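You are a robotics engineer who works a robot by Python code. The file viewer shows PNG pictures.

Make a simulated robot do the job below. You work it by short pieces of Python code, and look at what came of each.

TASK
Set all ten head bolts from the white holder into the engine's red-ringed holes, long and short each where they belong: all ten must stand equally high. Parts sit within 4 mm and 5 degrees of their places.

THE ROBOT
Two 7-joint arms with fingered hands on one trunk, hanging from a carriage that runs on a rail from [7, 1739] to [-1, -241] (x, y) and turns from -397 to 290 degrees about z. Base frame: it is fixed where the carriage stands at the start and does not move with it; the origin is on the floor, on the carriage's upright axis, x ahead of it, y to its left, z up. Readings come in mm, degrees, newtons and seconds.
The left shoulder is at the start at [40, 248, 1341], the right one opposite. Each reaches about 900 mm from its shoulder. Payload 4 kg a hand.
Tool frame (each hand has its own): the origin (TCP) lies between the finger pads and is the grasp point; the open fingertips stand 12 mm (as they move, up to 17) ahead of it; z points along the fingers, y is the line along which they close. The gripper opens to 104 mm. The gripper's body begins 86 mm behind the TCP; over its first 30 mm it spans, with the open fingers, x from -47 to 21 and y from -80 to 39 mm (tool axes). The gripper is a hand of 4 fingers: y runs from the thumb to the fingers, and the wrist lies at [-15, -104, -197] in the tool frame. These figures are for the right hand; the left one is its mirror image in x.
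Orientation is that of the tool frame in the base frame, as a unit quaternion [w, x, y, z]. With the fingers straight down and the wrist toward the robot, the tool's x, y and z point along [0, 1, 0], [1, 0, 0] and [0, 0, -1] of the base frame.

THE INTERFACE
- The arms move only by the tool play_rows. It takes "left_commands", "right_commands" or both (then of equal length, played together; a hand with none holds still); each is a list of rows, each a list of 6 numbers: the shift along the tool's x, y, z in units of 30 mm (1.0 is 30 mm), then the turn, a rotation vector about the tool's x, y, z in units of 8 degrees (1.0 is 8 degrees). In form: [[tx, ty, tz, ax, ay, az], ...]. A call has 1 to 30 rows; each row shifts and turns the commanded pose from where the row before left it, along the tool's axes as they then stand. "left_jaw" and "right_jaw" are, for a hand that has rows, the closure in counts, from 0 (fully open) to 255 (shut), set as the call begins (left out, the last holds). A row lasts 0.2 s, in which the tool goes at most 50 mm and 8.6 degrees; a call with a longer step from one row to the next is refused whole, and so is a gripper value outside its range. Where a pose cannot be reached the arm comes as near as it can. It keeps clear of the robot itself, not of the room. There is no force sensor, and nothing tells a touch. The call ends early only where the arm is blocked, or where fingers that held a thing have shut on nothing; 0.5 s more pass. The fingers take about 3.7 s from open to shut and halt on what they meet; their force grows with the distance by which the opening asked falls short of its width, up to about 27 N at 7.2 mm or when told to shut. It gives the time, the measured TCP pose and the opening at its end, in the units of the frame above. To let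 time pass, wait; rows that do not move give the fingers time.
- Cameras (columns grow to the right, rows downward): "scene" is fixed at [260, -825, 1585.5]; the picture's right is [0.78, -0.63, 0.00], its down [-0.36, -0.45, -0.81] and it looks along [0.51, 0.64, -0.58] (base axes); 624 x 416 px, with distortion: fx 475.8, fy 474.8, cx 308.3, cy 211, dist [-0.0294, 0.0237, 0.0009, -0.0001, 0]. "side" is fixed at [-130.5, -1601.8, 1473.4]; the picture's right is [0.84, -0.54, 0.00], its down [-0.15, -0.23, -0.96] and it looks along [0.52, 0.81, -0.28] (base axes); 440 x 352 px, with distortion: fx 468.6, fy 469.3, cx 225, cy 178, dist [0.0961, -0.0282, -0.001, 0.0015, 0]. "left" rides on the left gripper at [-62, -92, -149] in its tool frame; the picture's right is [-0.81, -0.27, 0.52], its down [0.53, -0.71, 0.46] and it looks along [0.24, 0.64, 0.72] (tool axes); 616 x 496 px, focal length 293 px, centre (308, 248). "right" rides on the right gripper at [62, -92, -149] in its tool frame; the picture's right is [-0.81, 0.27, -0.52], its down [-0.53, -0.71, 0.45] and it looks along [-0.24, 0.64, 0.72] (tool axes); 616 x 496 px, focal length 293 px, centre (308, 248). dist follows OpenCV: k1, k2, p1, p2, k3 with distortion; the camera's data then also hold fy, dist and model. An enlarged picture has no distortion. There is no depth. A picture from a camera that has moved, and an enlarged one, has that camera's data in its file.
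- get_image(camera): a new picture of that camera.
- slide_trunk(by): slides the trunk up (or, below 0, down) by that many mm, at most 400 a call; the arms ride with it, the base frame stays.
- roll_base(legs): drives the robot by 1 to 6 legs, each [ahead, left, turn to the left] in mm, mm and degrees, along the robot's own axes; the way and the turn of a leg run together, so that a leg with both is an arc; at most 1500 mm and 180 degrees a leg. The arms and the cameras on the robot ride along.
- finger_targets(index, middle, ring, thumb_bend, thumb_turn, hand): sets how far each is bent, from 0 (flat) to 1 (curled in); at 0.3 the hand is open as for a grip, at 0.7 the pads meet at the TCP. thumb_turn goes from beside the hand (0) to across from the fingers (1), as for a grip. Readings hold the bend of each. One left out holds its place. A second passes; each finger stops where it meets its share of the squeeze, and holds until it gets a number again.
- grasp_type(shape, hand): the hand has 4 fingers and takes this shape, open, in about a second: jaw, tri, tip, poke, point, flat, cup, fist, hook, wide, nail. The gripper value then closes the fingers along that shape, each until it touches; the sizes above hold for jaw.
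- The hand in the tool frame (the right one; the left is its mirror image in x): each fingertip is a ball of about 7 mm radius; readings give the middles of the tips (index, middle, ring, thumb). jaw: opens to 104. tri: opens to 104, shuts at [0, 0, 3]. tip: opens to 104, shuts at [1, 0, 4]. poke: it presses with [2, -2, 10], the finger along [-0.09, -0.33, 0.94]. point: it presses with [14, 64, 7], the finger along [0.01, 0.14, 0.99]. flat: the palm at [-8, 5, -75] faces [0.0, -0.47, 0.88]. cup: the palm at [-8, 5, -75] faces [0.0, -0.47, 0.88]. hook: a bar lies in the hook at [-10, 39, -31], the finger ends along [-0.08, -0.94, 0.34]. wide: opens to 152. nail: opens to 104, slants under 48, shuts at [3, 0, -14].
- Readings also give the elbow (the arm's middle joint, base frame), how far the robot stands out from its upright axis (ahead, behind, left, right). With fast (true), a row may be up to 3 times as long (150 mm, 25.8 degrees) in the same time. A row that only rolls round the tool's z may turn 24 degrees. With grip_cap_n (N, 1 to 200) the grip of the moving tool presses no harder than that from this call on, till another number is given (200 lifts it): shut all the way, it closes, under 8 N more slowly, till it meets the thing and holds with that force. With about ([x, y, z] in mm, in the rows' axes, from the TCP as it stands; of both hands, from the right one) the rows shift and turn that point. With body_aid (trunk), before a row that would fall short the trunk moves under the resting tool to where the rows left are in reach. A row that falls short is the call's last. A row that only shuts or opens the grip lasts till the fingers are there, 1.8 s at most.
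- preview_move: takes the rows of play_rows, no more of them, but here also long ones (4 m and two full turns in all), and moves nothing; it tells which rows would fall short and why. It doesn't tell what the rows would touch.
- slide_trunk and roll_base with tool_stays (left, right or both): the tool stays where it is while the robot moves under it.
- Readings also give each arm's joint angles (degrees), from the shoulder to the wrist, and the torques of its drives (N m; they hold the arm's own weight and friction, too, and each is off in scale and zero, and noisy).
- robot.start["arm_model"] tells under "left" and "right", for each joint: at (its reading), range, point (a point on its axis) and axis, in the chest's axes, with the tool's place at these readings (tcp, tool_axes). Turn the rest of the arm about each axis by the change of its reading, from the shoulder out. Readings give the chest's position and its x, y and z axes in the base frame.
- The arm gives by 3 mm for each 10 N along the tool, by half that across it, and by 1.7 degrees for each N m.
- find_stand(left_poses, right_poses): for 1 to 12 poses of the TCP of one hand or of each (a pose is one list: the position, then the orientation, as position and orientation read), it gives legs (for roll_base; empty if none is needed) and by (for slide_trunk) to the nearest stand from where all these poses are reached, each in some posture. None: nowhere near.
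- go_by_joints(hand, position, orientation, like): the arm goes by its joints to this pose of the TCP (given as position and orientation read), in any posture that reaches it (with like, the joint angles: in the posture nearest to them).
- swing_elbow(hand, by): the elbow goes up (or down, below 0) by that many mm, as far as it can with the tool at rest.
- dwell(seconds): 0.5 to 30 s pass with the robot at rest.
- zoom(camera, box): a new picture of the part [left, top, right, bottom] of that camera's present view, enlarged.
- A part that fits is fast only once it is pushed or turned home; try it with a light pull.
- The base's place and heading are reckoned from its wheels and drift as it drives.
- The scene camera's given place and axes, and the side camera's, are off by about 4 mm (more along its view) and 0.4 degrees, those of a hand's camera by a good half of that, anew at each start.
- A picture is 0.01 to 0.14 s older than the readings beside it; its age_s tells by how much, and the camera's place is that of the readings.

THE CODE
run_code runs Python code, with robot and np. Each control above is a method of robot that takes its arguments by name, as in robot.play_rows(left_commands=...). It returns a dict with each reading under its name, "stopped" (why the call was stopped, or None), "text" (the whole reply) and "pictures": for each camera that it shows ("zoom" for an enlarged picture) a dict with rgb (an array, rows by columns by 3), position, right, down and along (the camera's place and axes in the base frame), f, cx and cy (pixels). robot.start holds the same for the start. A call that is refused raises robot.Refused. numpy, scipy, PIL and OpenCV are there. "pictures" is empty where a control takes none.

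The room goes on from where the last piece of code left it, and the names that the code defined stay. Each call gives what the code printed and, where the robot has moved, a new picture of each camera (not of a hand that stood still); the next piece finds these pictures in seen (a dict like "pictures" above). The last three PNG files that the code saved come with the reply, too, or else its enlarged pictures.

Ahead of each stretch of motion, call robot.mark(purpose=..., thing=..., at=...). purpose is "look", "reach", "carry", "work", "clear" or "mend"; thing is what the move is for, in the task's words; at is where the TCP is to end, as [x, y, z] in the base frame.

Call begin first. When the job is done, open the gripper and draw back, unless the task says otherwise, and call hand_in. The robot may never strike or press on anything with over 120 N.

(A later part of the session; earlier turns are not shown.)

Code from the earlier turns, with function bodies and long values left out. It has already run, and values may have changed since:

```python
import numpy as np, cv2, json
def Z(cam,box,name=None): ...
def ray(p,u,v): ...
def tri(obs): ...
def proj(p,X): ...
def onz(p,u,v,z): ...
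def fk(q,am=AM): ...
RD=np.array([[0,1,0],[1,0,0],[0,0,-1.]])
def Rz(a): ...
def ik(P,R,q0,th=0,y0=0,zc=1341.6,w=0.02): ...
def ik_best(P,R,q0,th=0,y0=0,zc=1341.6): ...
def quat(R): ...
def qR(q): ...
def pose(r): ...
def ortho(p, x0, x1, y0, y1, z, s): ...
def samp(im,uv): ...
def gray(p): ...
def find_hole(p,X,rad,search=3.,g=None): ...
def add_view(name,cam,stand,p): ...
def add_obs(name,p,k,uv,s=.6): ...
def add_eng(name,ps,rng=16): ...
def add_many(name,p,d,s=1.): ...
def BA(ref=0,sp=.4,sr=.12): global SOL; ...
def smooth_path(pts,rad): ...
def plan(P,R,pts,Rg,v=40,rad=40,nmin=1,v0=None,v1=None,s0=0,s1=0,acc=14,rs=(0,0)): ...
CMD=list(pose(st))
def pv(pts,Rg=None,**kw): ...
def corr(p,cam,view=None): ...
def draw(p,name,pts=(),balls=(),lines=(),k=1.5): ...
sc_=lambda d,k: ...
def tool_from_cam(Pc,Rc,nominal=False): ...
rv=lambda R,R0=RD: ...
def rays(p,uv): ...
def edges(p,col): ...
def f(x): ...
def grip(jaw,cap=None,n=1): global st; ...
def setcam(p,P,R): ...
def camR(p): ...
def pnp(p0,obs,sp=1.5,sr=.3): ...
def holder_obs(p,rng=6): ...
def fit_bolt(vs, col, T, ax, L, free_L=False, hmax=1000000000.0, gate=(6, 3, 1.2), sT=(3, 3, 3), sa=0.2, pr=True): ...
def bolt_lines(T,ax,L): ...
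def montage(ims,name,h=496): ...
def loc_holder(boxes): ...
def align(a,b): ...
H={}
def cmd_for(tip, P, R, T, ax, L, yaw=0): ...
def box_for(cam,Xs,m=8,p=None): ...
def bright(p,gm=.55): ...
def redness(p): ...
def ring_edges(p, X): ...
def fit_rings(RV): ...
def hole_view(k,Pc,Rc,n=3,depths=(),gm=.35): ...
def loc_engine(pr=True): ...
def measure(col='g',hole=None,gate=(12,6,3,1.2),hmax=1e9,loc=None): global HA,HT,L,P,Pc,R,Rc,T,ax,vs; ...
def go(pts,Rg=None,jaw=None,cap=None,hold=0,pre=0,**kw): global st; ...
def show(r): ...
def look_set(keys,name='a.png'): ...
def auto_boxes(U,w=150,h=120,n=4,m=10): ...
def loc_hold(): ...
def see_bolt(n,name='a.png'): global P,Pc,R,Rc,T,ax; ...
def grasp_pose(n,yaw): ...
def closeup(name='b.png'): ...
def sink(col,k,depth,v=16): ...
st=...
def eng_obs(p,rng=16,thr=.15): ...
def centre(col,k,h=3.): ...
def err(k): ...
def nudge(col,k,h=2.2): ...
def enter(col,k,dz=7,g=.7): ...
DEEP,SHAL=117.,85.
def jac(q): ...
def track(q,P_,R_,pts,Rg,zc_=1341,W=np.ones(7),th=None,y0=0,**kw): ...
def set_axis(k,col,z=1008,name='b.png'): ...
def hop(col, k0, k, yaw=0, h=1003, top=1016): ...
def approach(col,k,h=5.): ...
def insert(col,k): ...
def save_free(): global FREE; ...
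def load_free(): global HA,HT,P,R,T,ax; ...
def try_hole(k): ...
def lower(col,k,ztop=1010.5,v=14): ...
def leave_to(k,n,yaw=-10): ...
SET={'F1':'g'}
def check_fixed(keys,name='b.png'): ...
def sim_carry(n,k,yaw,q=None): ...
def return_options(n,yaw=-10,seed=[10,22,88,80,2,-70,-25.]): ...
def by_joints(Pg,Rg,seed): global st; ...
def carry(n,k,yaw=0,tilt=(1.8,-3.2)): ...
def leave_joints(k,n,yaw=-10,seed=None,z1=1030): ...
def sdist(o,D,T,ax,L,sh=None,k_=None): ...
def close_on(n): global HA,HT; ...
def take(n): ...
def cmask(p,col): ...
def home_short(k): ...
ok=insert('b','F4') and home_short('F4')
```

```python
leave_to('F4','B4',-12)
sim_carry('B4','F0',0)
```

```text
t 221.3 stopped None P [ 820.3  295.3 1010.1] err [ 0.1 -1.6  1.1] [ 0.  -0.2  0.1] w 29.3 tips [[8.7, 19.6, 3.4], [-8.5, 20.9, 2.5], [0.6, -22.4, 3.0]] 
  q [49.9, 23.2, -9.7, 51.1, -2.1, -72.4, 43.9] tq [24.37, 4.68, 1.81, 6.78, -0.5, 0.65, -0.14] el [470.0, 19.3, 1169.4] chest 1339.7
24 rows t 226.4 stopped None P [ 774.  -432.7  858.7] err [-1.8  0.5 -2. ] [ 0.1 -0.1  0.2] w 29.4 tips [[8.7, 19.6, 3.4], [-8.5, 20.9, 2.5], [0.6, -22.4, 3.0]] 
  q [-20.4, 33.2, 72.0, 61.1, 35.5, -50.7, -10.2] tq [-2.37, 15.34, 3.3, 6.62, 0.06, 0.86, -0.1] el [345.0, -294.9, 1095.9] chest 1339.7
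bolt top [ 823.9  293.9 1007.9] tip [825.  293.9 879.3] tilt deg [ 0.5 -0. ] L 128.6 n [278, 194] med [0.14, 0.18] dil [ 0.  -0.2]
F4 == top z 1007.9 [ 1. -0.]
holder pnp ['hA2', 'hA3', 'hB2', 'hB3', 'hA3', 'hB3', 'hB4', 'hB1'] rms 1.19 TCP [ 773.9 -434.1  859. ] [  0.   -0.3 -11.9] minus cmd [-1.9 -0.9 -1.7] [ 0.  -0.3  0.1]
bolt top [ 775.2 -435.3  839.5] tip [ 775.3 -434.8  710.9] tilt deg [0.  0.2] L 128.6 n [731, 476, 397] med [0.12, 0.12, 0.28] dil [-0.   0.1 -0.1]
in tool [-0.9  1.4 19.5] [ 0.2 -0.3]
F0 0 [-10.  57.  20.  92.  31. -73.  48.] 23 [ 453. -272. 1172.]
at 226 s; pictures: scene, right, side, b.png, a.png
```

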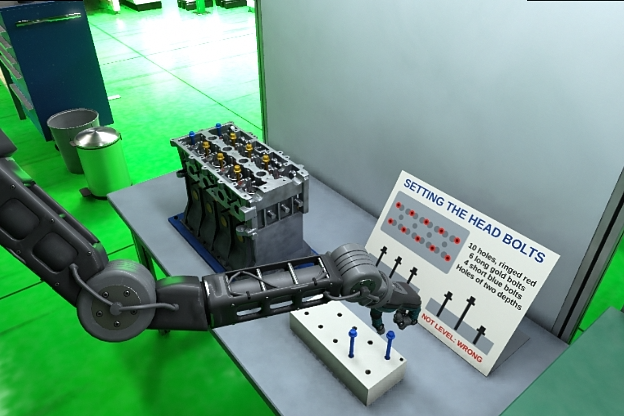

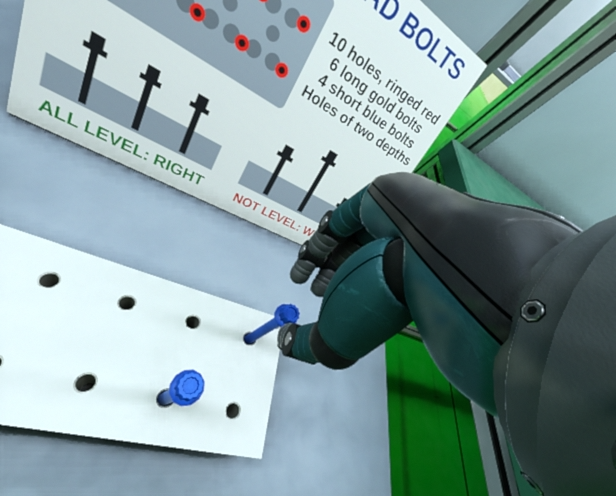

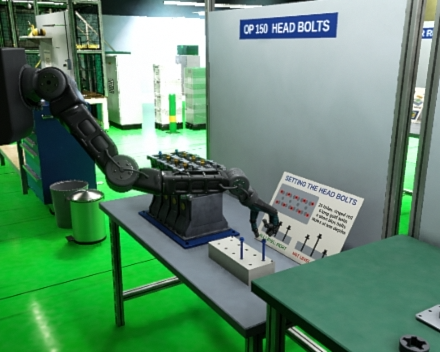

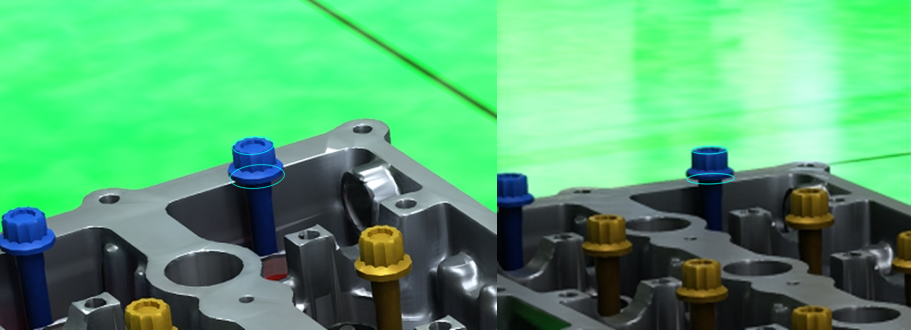

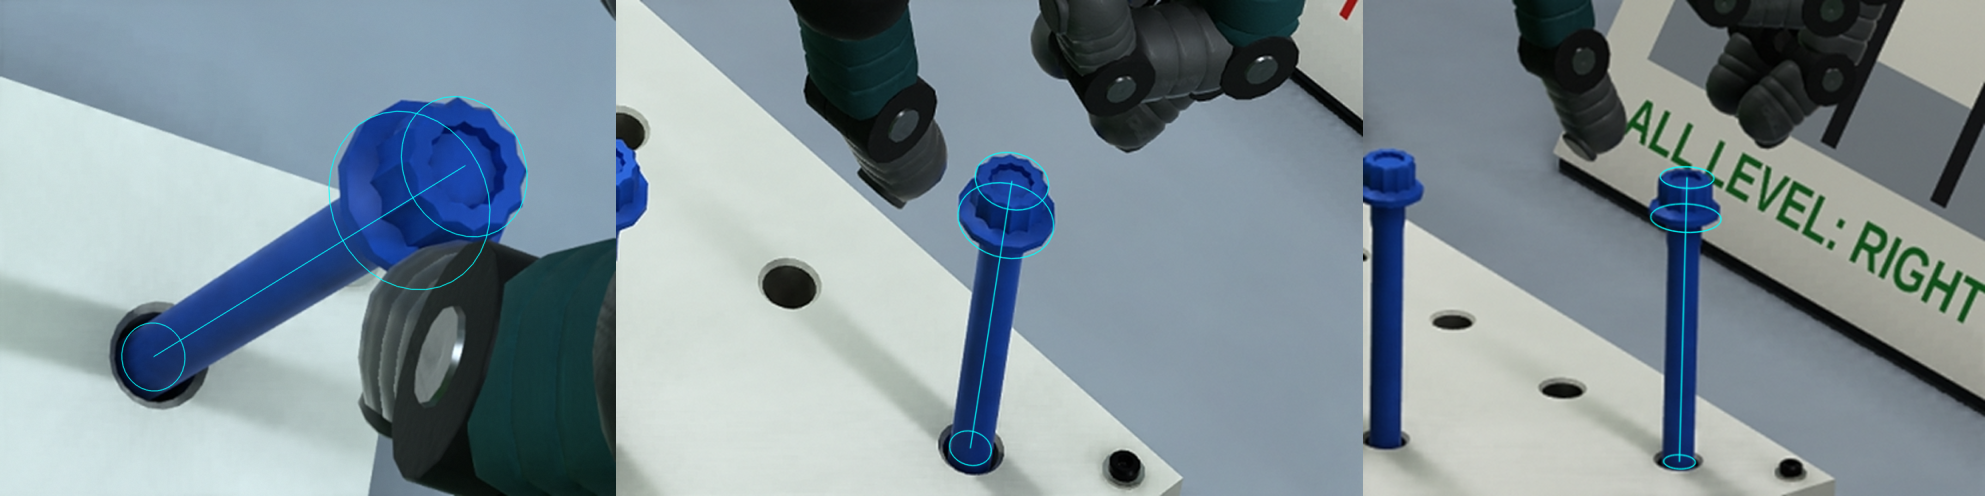

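```python
if take('B4'): print(carry('B4','F0',0,(1.5,-1.8)))
```

```text
4 rows t 227.5 stopped None P [ 777.  -435.4  837.1] err [-0.5 -0.5 -2.7] [-0.  -0.2  0.2] w 29.4 tips [[8.7, 19.6, 3.4], [-8.5, 20.9, 2.5], [0.6, -22.4, 3.0]] 
  q [-18.8, 34.5, 71.0, 55.8, 36.4, -47.3, -12.5] tq [-1.85, 16.01, 2.97, 6.12, 0.24, 0.9, -0.2] el [351.5, -290.9, 1101.7] chest 1339.7
holder pnp ['hA3', 'hB3', 'hB4', 'hB1', 'hB2', 'hB2'] rms 1.06 TCP [ 777.2 -436.6  839.1] [  0.   -0.3 -11.9] minus cmd [-0.3 -1.7 -0.8] [ 0.  -0.3  0.1]
bolt top [ 775.2 -435.3  839.4] tip [ 775.4 -434.9  710.8] tilt deg [0.1 0.2] L 128.6 n [887, 475, 399] med [0.1, 0.11, 0.29] dil [ 0.   0.  -0.1]
in tool [ 0.9 -2.3 -0.3] [ 0.1 -0.2]
t 229.6 stopped None P [ 777.4 -435.6  837.6] err [-0.1 -0.7 -2.2] [-0.1 -0.1  0.2] w 6.3 tips [[9.5, 6.2, 4.3], [-9.0, 10.8, 3.5], [0.0, -11.6, 3.3]] 
  q [-18.8, 34.5, 71.0, 55.9, 36.4, -47.3, -12.5] tq [-2.34, 14.71, 3.06, 6.18, 0.14, 0.65, -0.13] el [351.5, -290.9, 1101.7] chest 1339.7
holder pnp ['hA3', 'hB3', 'hB4', 'hB1', 'hB2', 'hA2', 'hB2'] rms 1.17 TCP [ 777.5 -437.1  839.4] [  0.1  -0.3 -11.8] minus cmd [ 0.  -2.2 -0.4] [ 0.  -0.3  0.2]
bolt top [ 776.8 -438.1  840. ] tip [ 774.9 -434.7  711.5] tilt deg [-0.9  1.5] L 128.6 n [662, 421, 361] med [0.09, 0.15, 0.22] dil [ 0.1  0.1 -0. ]
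in tool [-1.1 -0.5 -0.6] [ 1.2 -1.5]
22 rows t 234.4 stopped None P [ 820.5  -22.1 1129.5] err [-0.4  0.7 -0.5] [-0.1  0.2 -0.2] w 4.4 tips [[9.5, 6.2, 4.3], [-9.0, 10.8, 3.5], [-0.5, -11.4, 2.1]] 
  q [-5.8, 64.6, 25.8, 97.8, 36.0, -85.7, 45.8] tq [10.73, 15.59, 7.11, 3.02, -0.55, 0.69, -0.14] el [478.1, -273.7, 1210.4] chest 1340.6
engine pnp 13 10 rms 0.31 TCP [ 820.1  -24.6 1129.4] [-1.6 -1.6 -0.1] minus cmd [-0.8 -1.8 -0.6] [-0.1  0.2 -0.1]
bolt top [ 820.9  -26.4 1128.7] tip [ 818.4  -29.7 1000.2] tilt deg [-1.1 -1.5] L 128.6 n [852, 685, 521] med [0.09, 0.15, 0.18] dil [ 0.3  0.2 -0. ]
in tool [-1.8  0.7  0.7] [ 0.1 -2.7] ball depth [3.3, 2.3, 1.9]
tip-hole [-2.5 -4.2 36. ] axis at ring [-3.2 -5.1]
True
at 234 s; pictures: scene, right, side, b.png, a.png
```

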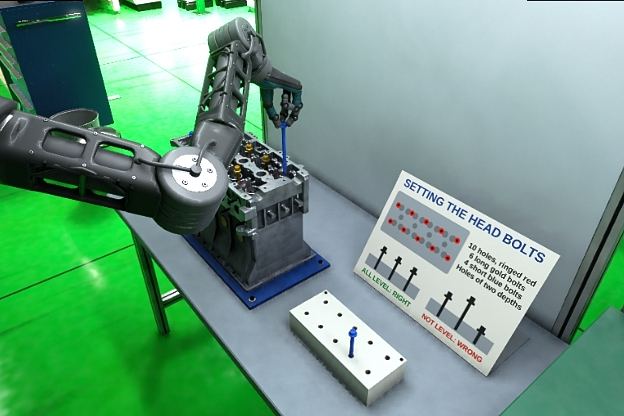

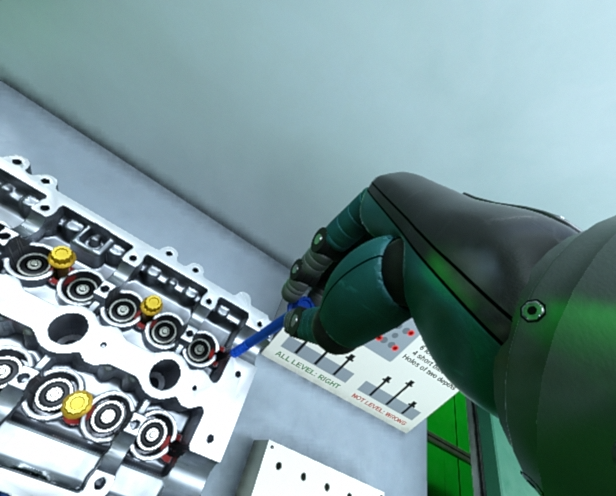

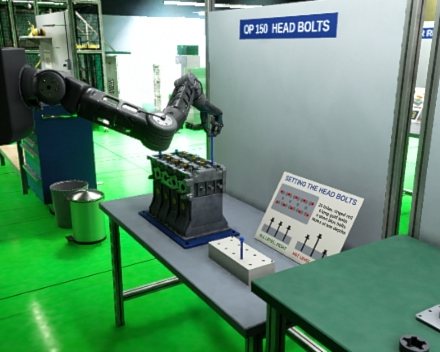

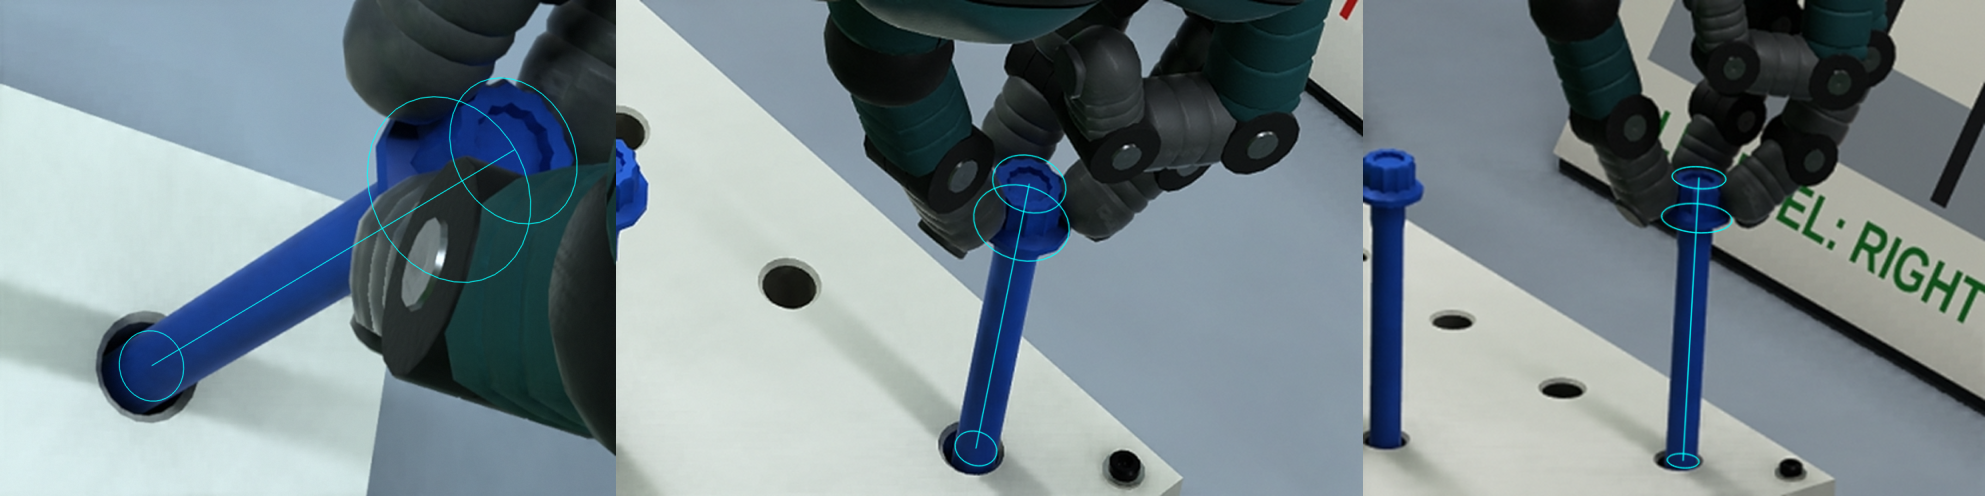

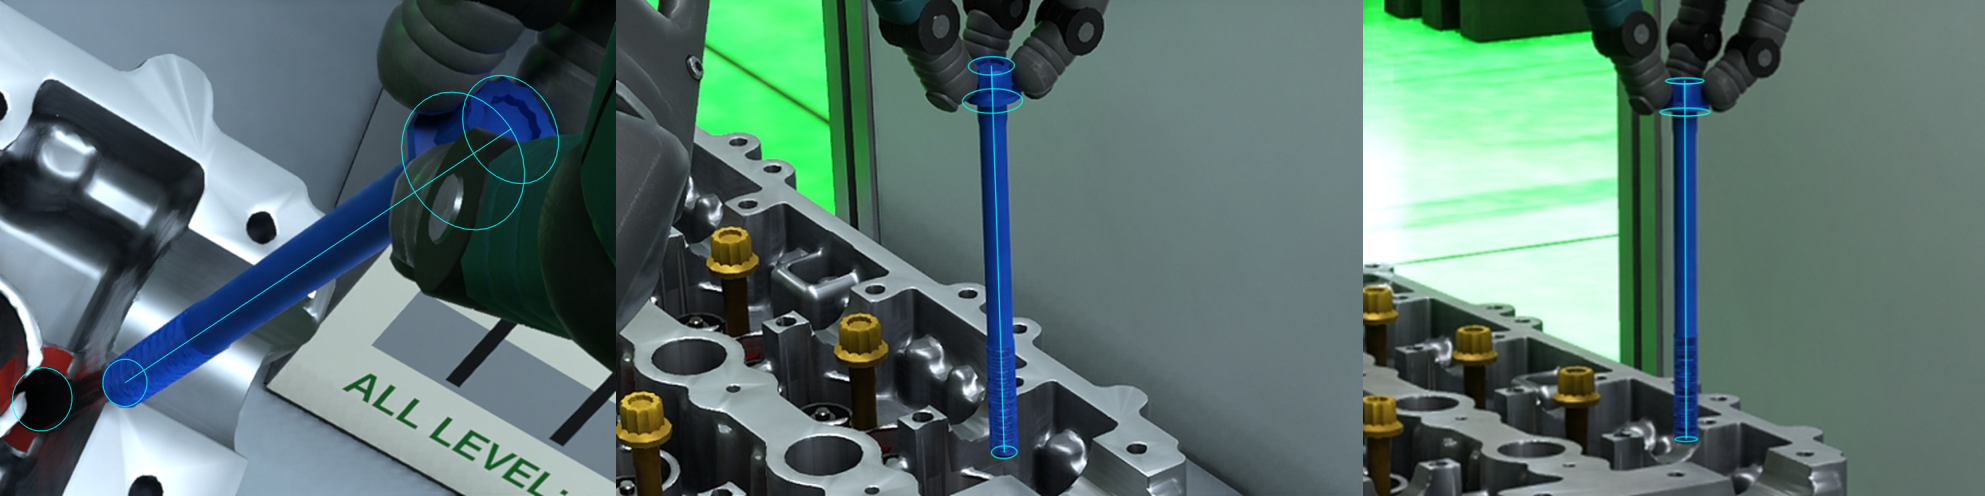

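```python
ok=insert('b','F0') and home_short('F0')
print(ok)
```

```text
5 rows t 235.5 stopped None P [ 821.2  -22.  1099.2] err [0.4 0.1 0.2] [ 0.1  0.1 -0. ] w 4.4 tips [[9.5, 6.2, 4.3], [-9.0, 10.8, 3.5], [-0.5, -11.4, 2.1]] 
  q [-8.1, 60.8, 26.4, 98.0, 32.9, -81.3, 46.4] tq [10.27, 14.67, 7.2, 3.56, -0.68, 0.8, -0.17] el [466.4, -273.6, 1194.4] chest 1340.6
engine pnp 12 9 rms 0.30 TCP [ 822.1  -24.1 1099.9] [ 0.1 -2.8 -0.1] minus cmd [ 1.2 -2.   0.9] [ 0.1  0.1 -0.1]
bolt top [ 822.7  -25.8 1099.5] tip [823.1 -25.4 970.9] tilt deg [0.2 0.2] L 128.6 n [844, 572, 444] med [0.13, 0.15, 0.14] dil [ 0.3  0.1 -0. ]
in tool [-1.7  0.7  0.4] [ 0.1 -2.7] ball depth [3.7, 2.6, 2.3]
tip-hole [2.2 0.2 6.8] axis at ring [2.2 0.2]
4 rows t 236.4 stopped None P [ 819.   -22.  1094.8] err [0.5 0.4 0.1] [ 0.1  0.1 -0. ] w 4.4 tips [[9.5, 6.2, 4.3], [-9.0, 10.8, 3.5], [-0.5, -11.4, 2.1]] 
  q [-8.7, 60.2, 26.6, 98.6, 32.4, -81.2, 46.6] tq [9.21, 14.55, 7.35, 3.89, -0.74, 0.66, -0.11] el [465.0, -272.9, 1188.2] chest 1340.6
engine pnp 12 8 rms 0.25 TCP [ 820.   -24.  1095.3] [ 0.1 -3.  -0.1] minus cmd [ 1.5 -1.6  0.6] [ 0.1 -0.1 -0. ]
bolt top [ 820.8  -25.8 1094.8] tip [821.5 -25.2 966.2] tilt deg [0.3 0.3] L 128.6 n [879, 550, 426] med [0.14, 0.2, 0.17] dil [ 0.3  0.1 -0. ]
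in tool [-1.8  0.7  0.5] [ 0.1 -2.7] ball depth [3.5, 2.5, 2.1]
tip-hole [0.6 0.3 2.1] axis at ring [0.6 0.4]
4 rows t 237.7 stopped None P [ 817.9  -22.8 1086.6] err [-0.2 -0.1  1. ] [ 0.1  0.1 -0. ] w 4.4 tips [[9.5, 6.2, 4.3], [-9.0, 10.8, 3.5], [-0.5, -11.4, 2.1]] 
  q [-10.0, 60.0, 26.4, 98.5, 32.2, -79.9, 47.3] tq [9.76, 14.76, 7.31, 3.7, -0.57, 0.65, -0.2] el [463.7, -277.4, 1190.6] chest 1340.9
engine pnp 11 9 rms 0.45 TCP [ 818.9  -24.8 1085.8] [ 0.1 -2.9 -0.1] minus cmd [ 0.8 -2.1  0.2] [ 0.1 -0.1 -0. ]
bolt top [ 819.4  -26.5 1085.6] tip [820.  -26.3 957. ] tilt deg [0.3 0.1] L 128.6 n [718, 538, 407] med [0.11, 0.15, 0.19] dil [ 0.3  0.1 -0. ]
in tool [-1.7  0.5  0.2] [-0.  -2.7] ball depth [3.8, 2.8, 2.4]
tip-hole [-0.9 -0.8 -7.1] axis at ring [-0.9 -0.8]
== depth 7.1
6 rows t 239.4 stopped None P [ 819.9  -22.7 1008.3] err [ 0.3 -1.  -1.4] [ 0.2 -0.2 -0. ] w 4.8 tips [[8.3, 6.6, 4.6], [-9.0, 10.8, 3.5], [-1.1, -11.5, 3.1]] 
  q [-10.7, 55.1, 21.1, 94.3, 26.8, -71.6, 48.9] tq [9.99, 14.8, 6.81, 4.17, -0.55, 0.78, -0.18] el [447.6, -271.4, 1163.2] chest 1340.9
engine pnp 6 6 rms 0.14 TCP [ 819.5  -24.3 1009.2] [ 0.1 -2.9 -0.1] minus cmd [-0.1 -2.6 -0.5] [ 0.2 -0.3 -0.1]
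bolt top [ 819.4  -25.9 1009.2] tip [823.2 -29.3 880.7] tilt deg [ 1.7 -1.5] L 128.6 n [504, 231, 164] med [0.27, 0.27, 0.22] dil [ 0.2  0.1 -0. ]
in tool [-1.6 -0.1 -0.1] [-1.6 -1.2] ball depth [4.2, 3.5, 3.4]
tip-hole [  2.3  -3.8 -83.4] axis at ring [-0.2 -1.6]
== depth 83.4 of 83.0 asked
True
at 239 s; pictures: scene, right, side, a.png
```

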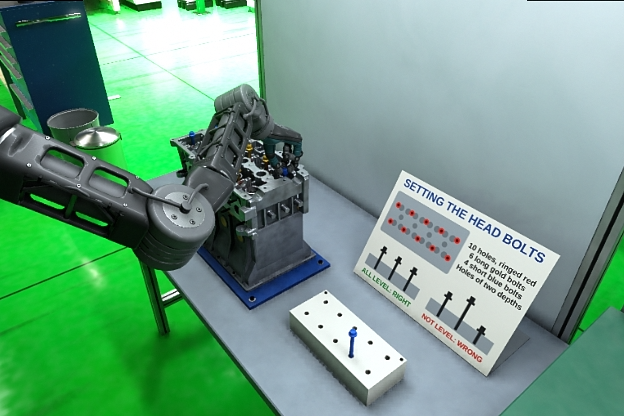

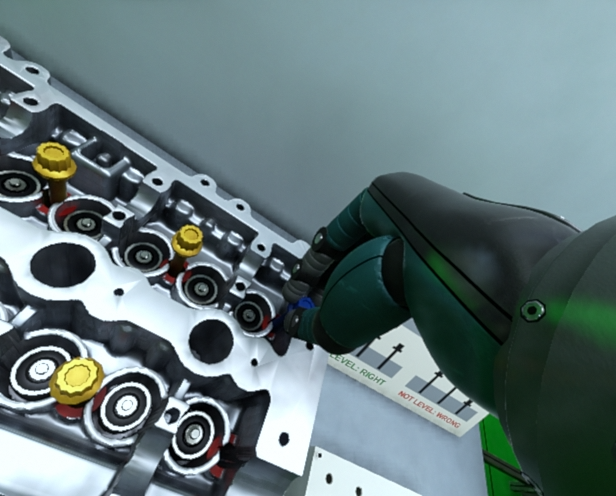

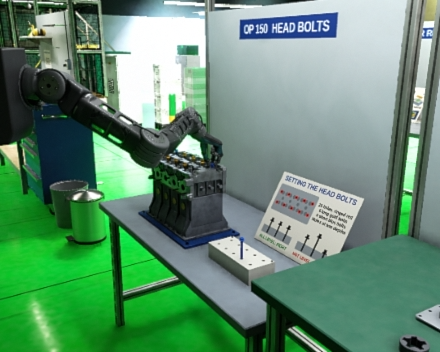

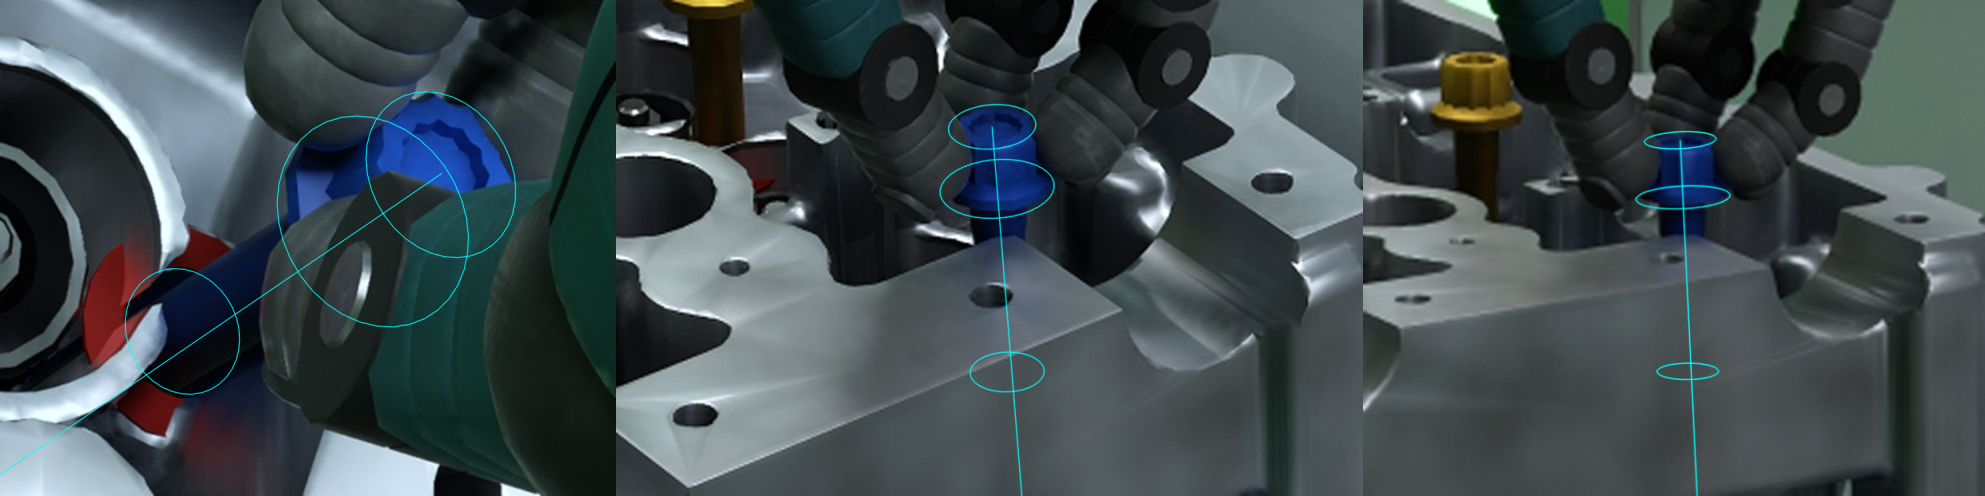

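```python
leave_to('F0','A3',-10); sim_carry('A3','N0',0)
```

```text
t 240.5 stopped None P [ 819.4  -22.4 1008.8] err [-0.2 -0.7 -0.9] [ 0.2 -0.2 -0. ] w 27.1 tips [[8.9, 21.0, 3.9], [-9.1, 20.8, 4.9], [0.5, -21.8, 3.0]] 
  q [-10.6, 55.1, 21.1, 94.4, 26.9, -71.7, 48.8] tq [8.77, 13.96, 6.78, 4.0, -0.59, 0.63, -0.16] el [447.6, -271.4, 1163.2] chest 1340.9
16 rows t 244.1 stopped None P [ 719.6 -383.2  861.2] err [-0.3 -0.1  0.2] [-0.1  0.1  0.3] w 27.1 tips [[8.9, 21.0, 3.9], [-9.0, 20.7, 4.1], [0.5, -21.8, 3.0]] 
  q [-36.4, 25.3, 62.6, 81.9, 39.2, -49.2, 7.0] tq [-4.87, 11.59, 5.47, 5.14, -0.11, 0.77, -0.11] el [267.0, -331.6, 1105.5] chest 1342.0
bolt top [ 821.4  -25.1 1008.1] tip [821.6 -24.8 879.5] tilt deg [0.1 0.1] L 128.6 n [235, 138] med [0.11, 0.17] dil [0.2 0.1]
F0 == top z 1008.1 [0.4 0.5]
holder pnp ['hA2', 'hA3', 'hB2', 'hB3', 'hB4', 'hA0', 'hA1', 'hB0', 'hB1'] rms 1.23 TCP [ 719.1 -385.6  862.4] [ 0.1 -0.  -9.7] minus cmd [-0.8 -2.5  1.4] [ 0.1 -0.   0.3]
bolt top [ 719.5 -385.   839.5] tip [ 719.7 -384.3  710.9] tilt deg [0.1 0.3] L 128.6 n [740, 472, 391] med [0.1, 0.09, 0.13] dil [-0.  -0.  -0.2]
in tool [ 0.7  0.3 22.9] [ 0.2 -0. ]
N0 0 [-41.  66.  33. 111.  36. -71.  68.] 19 [ 440. -333. 1236.]
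at 244 s; pictures: scene, right, side, b.png, a.png
```

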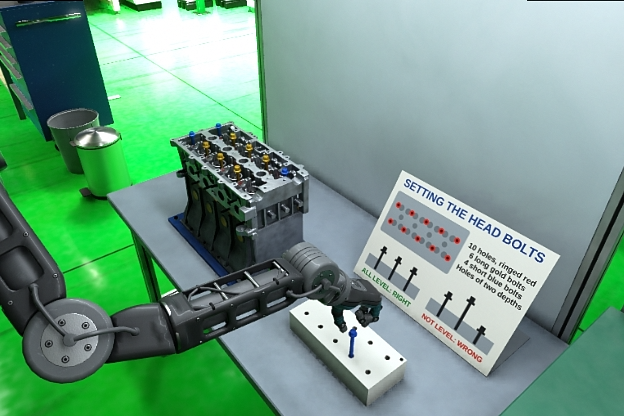

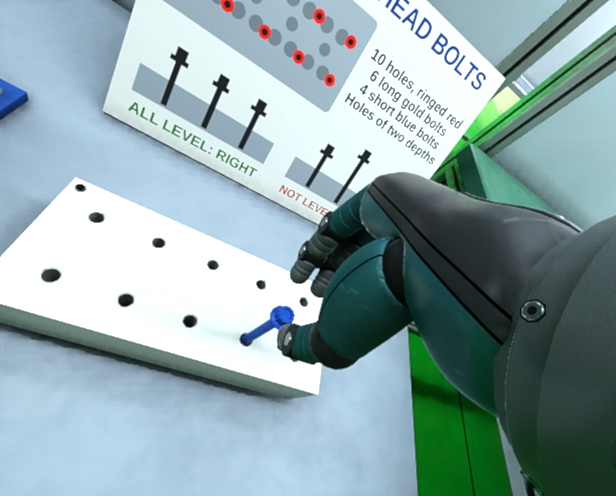

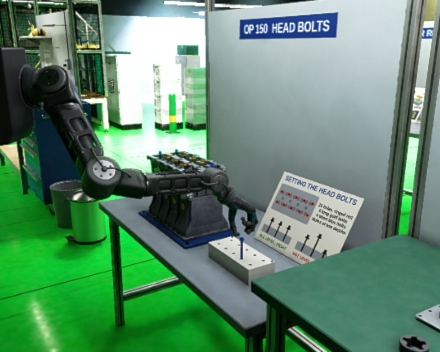

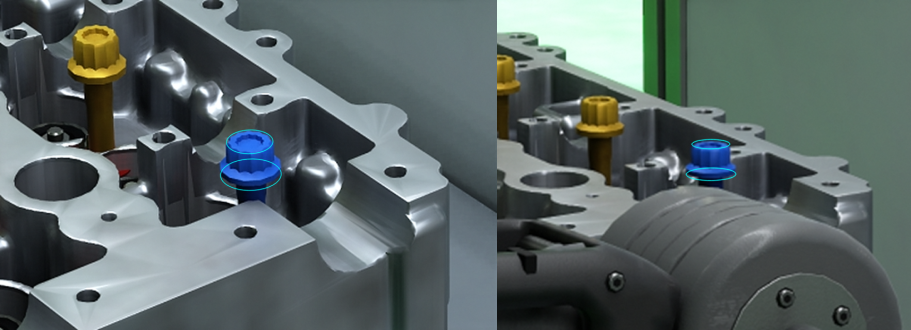

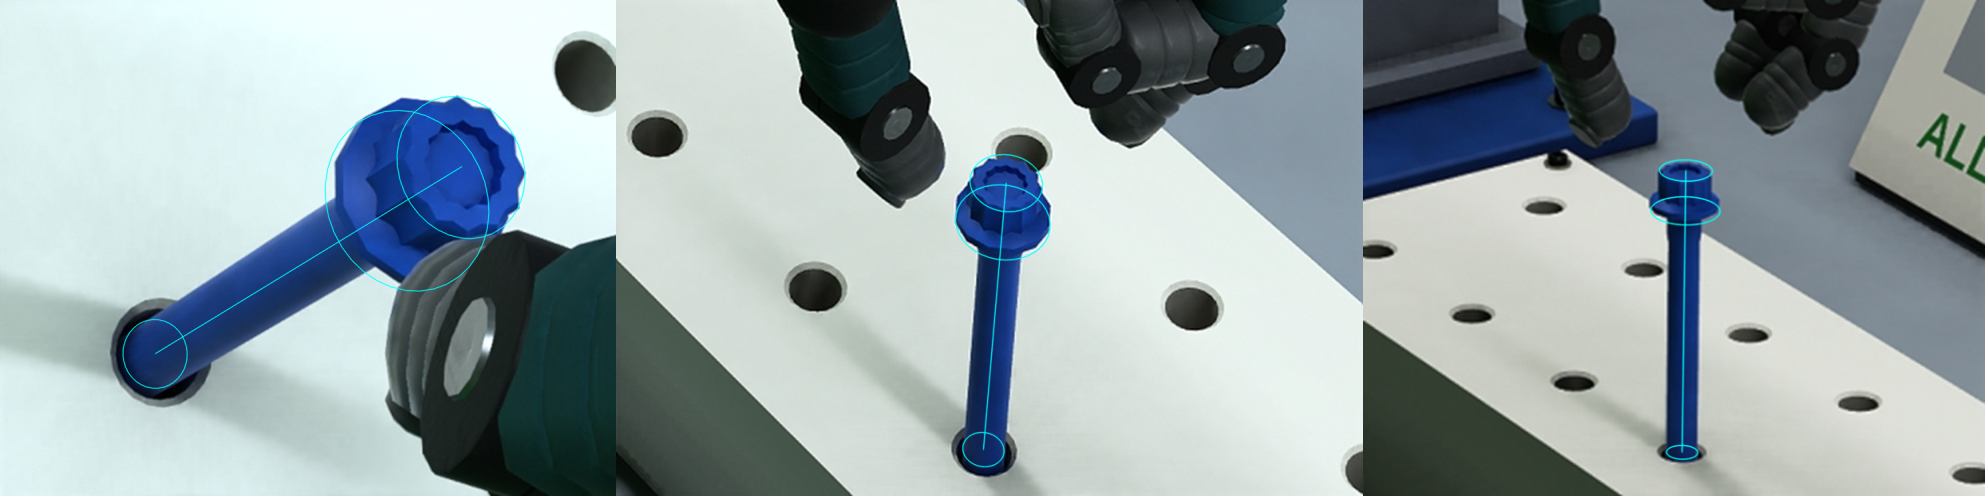

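```python
if take('A3'): print(carry('A3','N0',0,(1.0,-2.0)))
```

```text
4 rows t 245.1 stopped None P [ 720.4 -383.1  836.9] err [-0.3 -0.1  0.1] [-0.1  0.1  0.3] w 27.1 tips [[8.9, 21.0, 3.9], [-9.0, 20.7, 4.1], [0.5, -21.8, 3.0]] 
  q [-34.6, 25.5, 60.8, 77.9, 38.9, -46.0, 5.7] tq [-4.47, 11.04, 5.19, 5.45, -0.08, 0.84, -0.15] el [274.8, -324.4, 1102.0] chest 1342.0
holder pnp ['hA2', 'hA3', 'hB2', 'hB3', 'hA0', 'hA1', 'hB0', 'hB1', 'hA2', 'hA3', 'hB3'] rms 1.34 TCP [ 720.9 -385.3  838.3] [ 0.1 -0.1 -9.7] minus cmd [ 0.2 -2.3  1.5] [ 0.1 -0.1  0.3]
bolt top [ 719.4 -385.1  839.6] tip [ 719.7 -384.4  711. ] tilt deg [0.1 0.3] L 128.6 n [894, 470, 390] med [0.08, 0.1, 0.13] dil [ 0.1 -0.  -0.2]
in tool [-0.  -1.5 -1.4] [ 0.2 -0.1]
t 246.8 stopped None P [ 722.3 -383.5  837.5] err [ 1.6 -0.5  0.7] [-0.1  0.1  0.3] w 5.9 tips [[8.1, 7.9, 4.1], [-8.5, 7.4, 4.0], [1.7, -12.0, 2.7]] 
  q [-34.6, 25.4, 60.8, 78.0, 38.8, -46.1, 5.8] tq [-5.26, 9.95, 4.59, 4.77, 0.01, 0.48, -0.14] el [275.4, -327.3, 1101.5] chest 1342.0
holder pnp ['hA2', 'hA3', 'hB2', 'hB3', 'hA1', 'hB0', 'hB1', 'hA2', 'hA3', 'hA4', 'hB2', 'hB3'] rms 1.47 TCP [ 721.1 -385.4  838.9] [ 0.1 -0.3 -9.7] minus cmd [ 0.4 -2.4  2.1] [ 0.1 -0.3  0.3]
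bolt top [ 720.5 -383.8  839.7] tip [ 719.5 -384.2  711.1] tilt deg [-0.4 -0.2] L 128.6 n [675, 392, 330] med [0.07, 0.09, 0.12] dil [ 0.1 -0.  -0.2]
in tool [ 1.4 -0.9 -0.8] [-0.4 -0.7]
21 rows t 251.5 stopped None P [ 740.   -23.4 1130.5] err [0.6 1.5 0.6] [ 0.2 -0.1 -0.2] w 6.1 tips [[9.1, 8.7, 3.0], [-8.5, 7.4, 4.0], [0.3, -11.1, 1.9]] 
  q [-38.4, 67.4, 47.7, 116.3, 42.1, -85.7, 60.5] tq [7.25, 11.33, 8.07, 2.11, -0.68, 0.42, -0.19] el [451.7, -329.0, 1247.7] chest 1339.9
engine pnp 24 23 rms 0.33 TCP [ 740.   -25.1 1129.9] [-0.9 -2.2 -0.1] minus cmd [ 0.7 -0.3  0. ] [ 0.1 -0.2 -0.1]
bolt top [ 740.6  -24.3 1129.3] tip [ 736.   -19.7 1000.9] tilt deg [-2.1  2. ] L 128.6 n [957, 620, 383] med [0.07, 0.18, 0.19] dil [ 0.3  0.2 -0.1]
in tool [0.9 0.6 0.6] [ 2.9 -4.2] ball depth [2.2, 2.4, 2.1]
tip-hole [-2.9  5.3 36.8] axis at ring [-4.2  6.6]
True
at 252 s; pictures: scene, right, side, b.png, a.png
```

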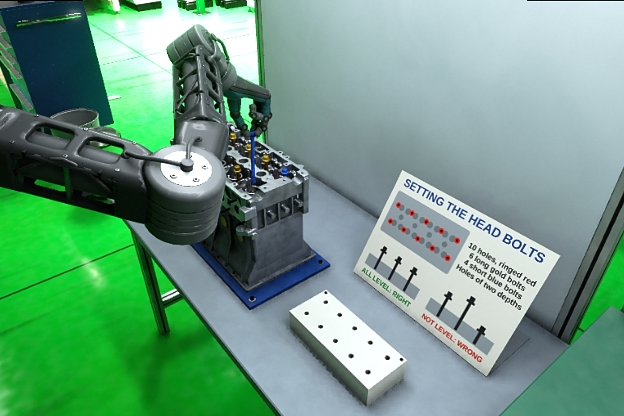

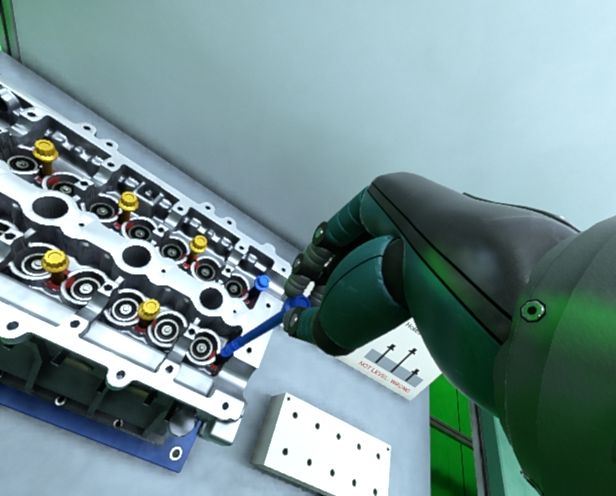

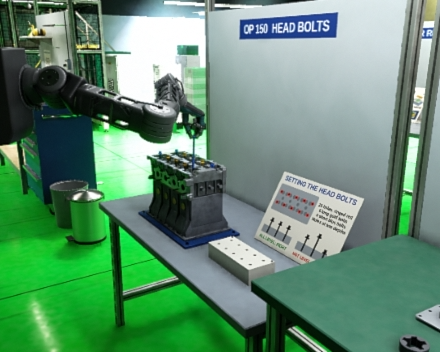

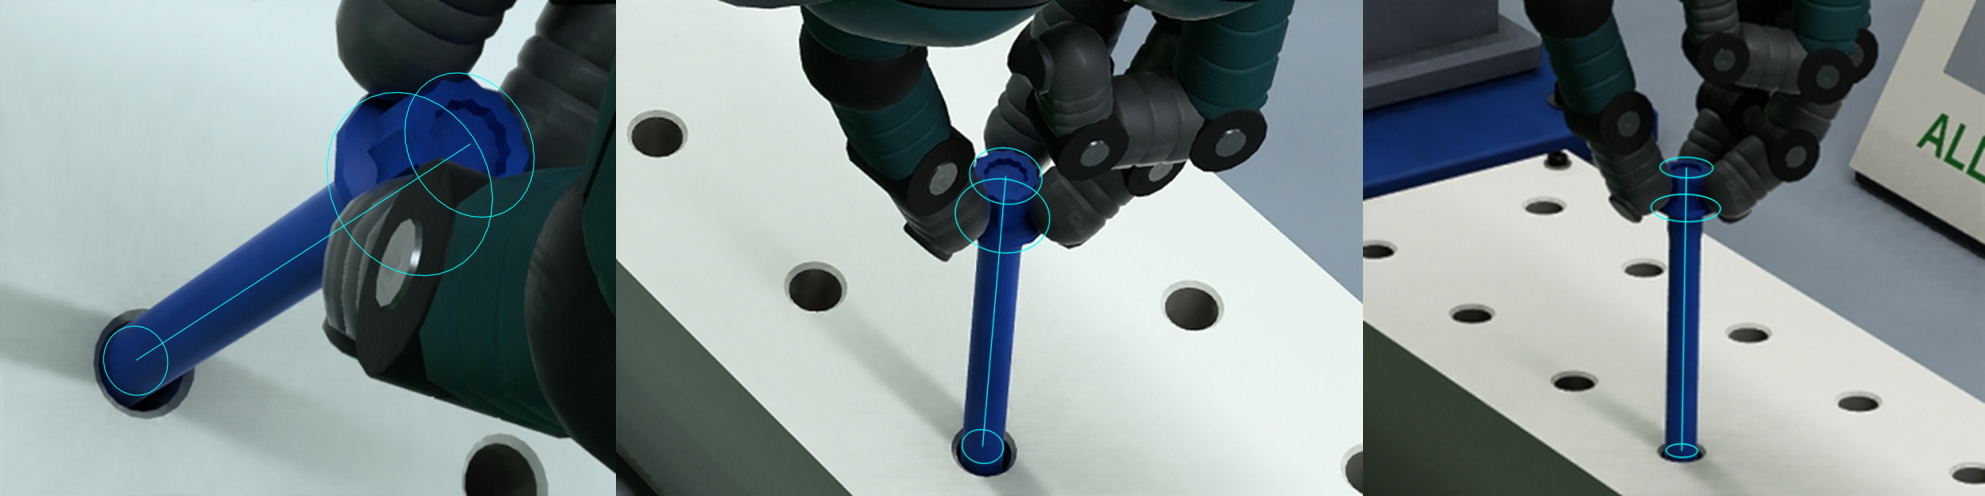

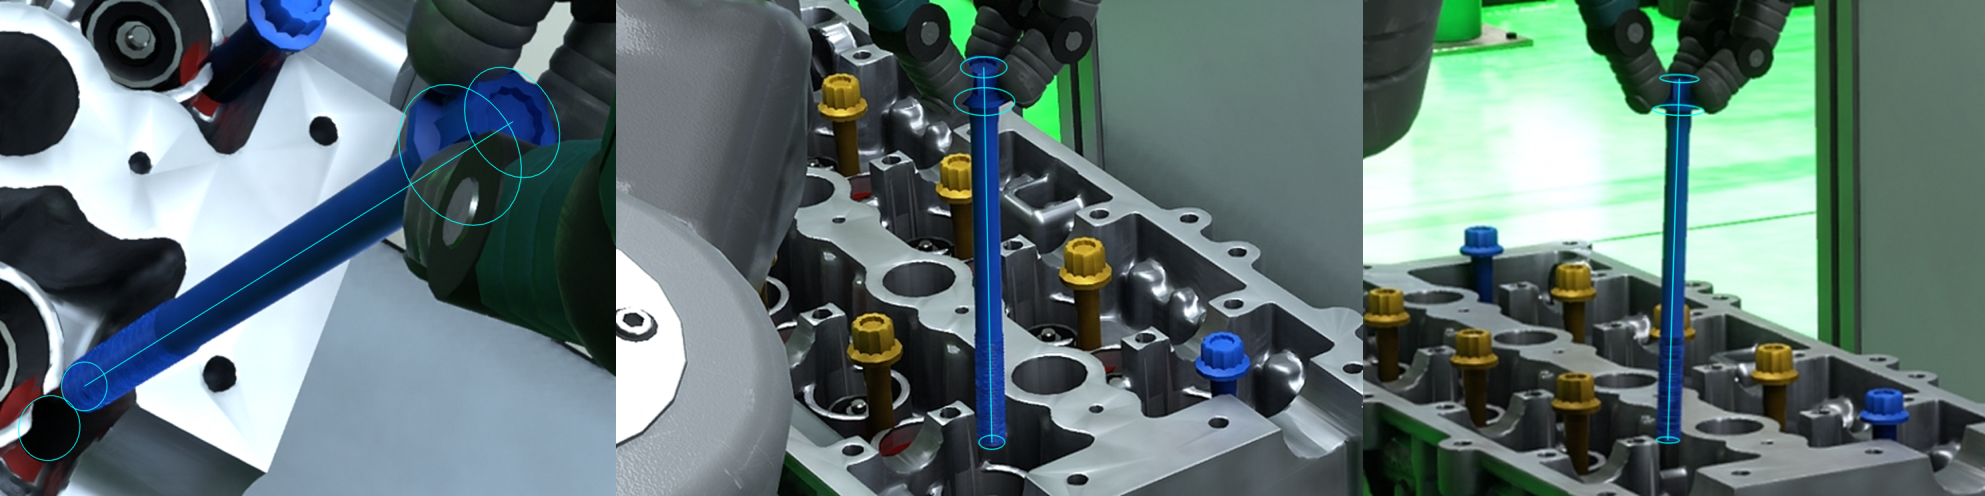

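```python
ok=insert('b','N0') and home_short('N0')
print(ok)
```

```text
6 rows t 252.8 stopped None P [ 736.8  -26.5 1097.5] err [-0.8 -0.8 -0.8] [ 0.1  0.1 -0.1] w 6.1 tips [[9.1, 8.7, 3.0], [-8.5, 7.4, 4.0], [0.3, -11.1, 1.9]] 
  q [-40.0, 66.5, 43.6, 117.0, 36.6, -83.0, 63.0] tq [6.19, 10.35, 7.94, 2.24, -0.98, 0.55, -0.11] el [444.8, -332.0, 1239.4] chest 1339.9
engine pnp 25 21 rms 0.25 TCP [ 738.9  -27.8 1099.3] [-3.  -4.  -0.1] minus cmd [ 1.4 -2.1  1. ] [ 0.   0.  -0.2]
bolt top [ 739.4  -27.  1099.1] tip [739.1 -26.8 970.5] tilt deg [-0.2  0.1] L 128.6 n [927, 568, 392] med [0.12, 0.16, 0.23] dil [ 0.3  0.2 -0.1]
in tool [0.8 0.5 0.2] [ 3.1 -4.1] ball depth [2.6, 2.8, 2.5]
tip-hole [ 0.2 -1.8  6.3] axis at ring [ 0.1 -1.8]
4 rows t 253.8 stopped None P [ 737.5  -25.1 1092.8] err [ 0.2 -1.1 -1.6] [ 0.1  0.1 -0.2] w 5.4 tips [[8.9, 8.6, 4.2], [-8.7, 7.2, 4.8], [0.4, -12.4, 3.2]] 
  q [-39.9, 66.5, 42.8, 116.9, 36.2, -82.5, 63.5] tq [7.02, 11.18, 7.74, 1.93, -0.89, 0.5, -0.11] el [444.8, -332.0, 1239.4] chest 1339.9
engine pnp 26 21 rms 0.26 TCP [ 738.4  -26.7 1094.5] [-3.  -4.  -0.1] minus cmd [ 1.1 -2.7  0.1] [ 0.1  0.  -0.1]
bolt top [ 738.5  -25.8 1094.1] tip [739.8 -27.5 965.5] tilt deg [ 0.6 -0.7] L 128.6 n [896, 538, 368] med [0.14, 0.16, 0.24] dil [ 0.3  0.2 -0.1]
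in tool [0.9 0.  0.3] [ 2.2 -3.4] ball depth [3.7, 3.6, 3.6]
tip-hole [ 0.8 -2.5  1.4] axis at ring [ 0.9 -2.5]
3 rows t 254.5 stopped None P [ 736.   -22.1 1093.8] err [-0.4 -0.5 -0.6] [-0.   0.2 -0.3] w 5.4 tips [[8.9, 8.6, 4.2], [-8.7, 7.2, 4.8], [0.4, -12.4, 3.2]] 
  q [-39.7, 66.8, 42.5, 117.1, 36.3, -82.8, 64.0] tq [6.85, 10.89, 7.87, 1.81, -0.84, 0.5, -0.14] el [447.2, -331.8, 1244.2] chest 1339.9
engine pnp 27 21 rms 0.25 TCP [ 737.3  -24.1 1094.9] [-3.  -4.  -0.1] minus cmd [ 1.  -2.5  0.5] [ 0.   0.  -0.1]
bolt top [ 737.3  -23.2 1094.6] tip [738.8 -25.  966.1] tilt deg [ 0.7 -0.8] L 128.6 n [885, 558, 396] med [0.12, 0.18, 0.27] dil [ 0.3  0.2 -0.2]
in tool [ 1.  -0.   0.2] [ 2.2 -3.3] ball depth [3.8, 3.8, 3.7]
tip-hole [-0.1 -0.   1.9] axis at ring [-0.1 -0. ]
4 rows t 255.7 stopped None P [ 735.6  -21.2 1084.4] err [-0.8  0.5 -1.1] [-0.   0.2 -0.3] w 5.4 tips [[8.9, 8.6, 4.2], [-8.7, 7.2, 4.8], [0.4, -12.4, 3.2]] 
  q [-41.0, 67.3, 41.8, 116.8, 35.8, -81.3, 65.4] tq [6.79, 10.92, 7.84, 1.89, -0.95, 0.49, -0.12] el [444.4, -329.4, 1244.4] chest 1339.8
engine pnp 29 19 rms 0.25 TCP [ 736.6  -23.4 1085.1] [-3.  -4.  -0.1] minus cmd [ 0.2 -1.7 -0.4] [ 0.   0.1 -0.2]
bolt top [ 736.4  -22.3 1085.2] tip [738.1 -24.5 956.6] tilt deg [ 0.7 -1. ] L 128.6 n [842, 552, 399] med [0.1, 0.18, 0.22] dil [ 0.3  0.2 -0.1]
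in tool [ 1.1 -0.1 -0.2] [ 2.  -3.2] ball depth [4.2, 4.2, 4.1]
tip-hole [-0.9  0.5 -7.5] axis at ring [-1.   0.6]
== depth 7.5
6 rows t 257.2 stopped None P [ 741.   -25.9 1010.6] err [ 2.1 -1.5  0.6] [-0.1 -0.  -0.2] w 5.4 tips [[8.9, 8.6, 4.2], [-8.7, 7.2, 4.8], [-0.6, -11.3, 4.0]] 
  q [-41.7, 67.0, 32.0, 111.9, 31.1, -71.3, 70.9] tq [5.79, 10.11, 8.15, 2.5, -1.06, 0.45, -0.18] el [439.9, -333.5, 1239.9] chest 1340.0
engine pnp 17 15 rms 0.26 TCP [ 741.2  -27.6 1011.3] [-2.1 -3.3 -0.1] minus cmd [ 2.3 -3.2  1.3] [-0.1  0.  -0.1]
bolt top [ 740.4  -26.1 1011.7] tip [744.2 -29.  883.2] tilt deg [ 1.7 -1.3] L 128.6 n [630, 251, 166] med [0.15, 0.18, 0.17] dil [0.2 0.1 0. ]
in tool [ 1.5 -0.8 -0.5] [ 0.8 -1.6] ball depth [4.5, 4.9, 4.7]
tip-hole [  5.2  -4.1 -80.9] axis at ring [ 2.8 -2.2]
== depth 80.9 of 83.0 asked
True
at 257 s; pictures: scene, right, side, a.png
```

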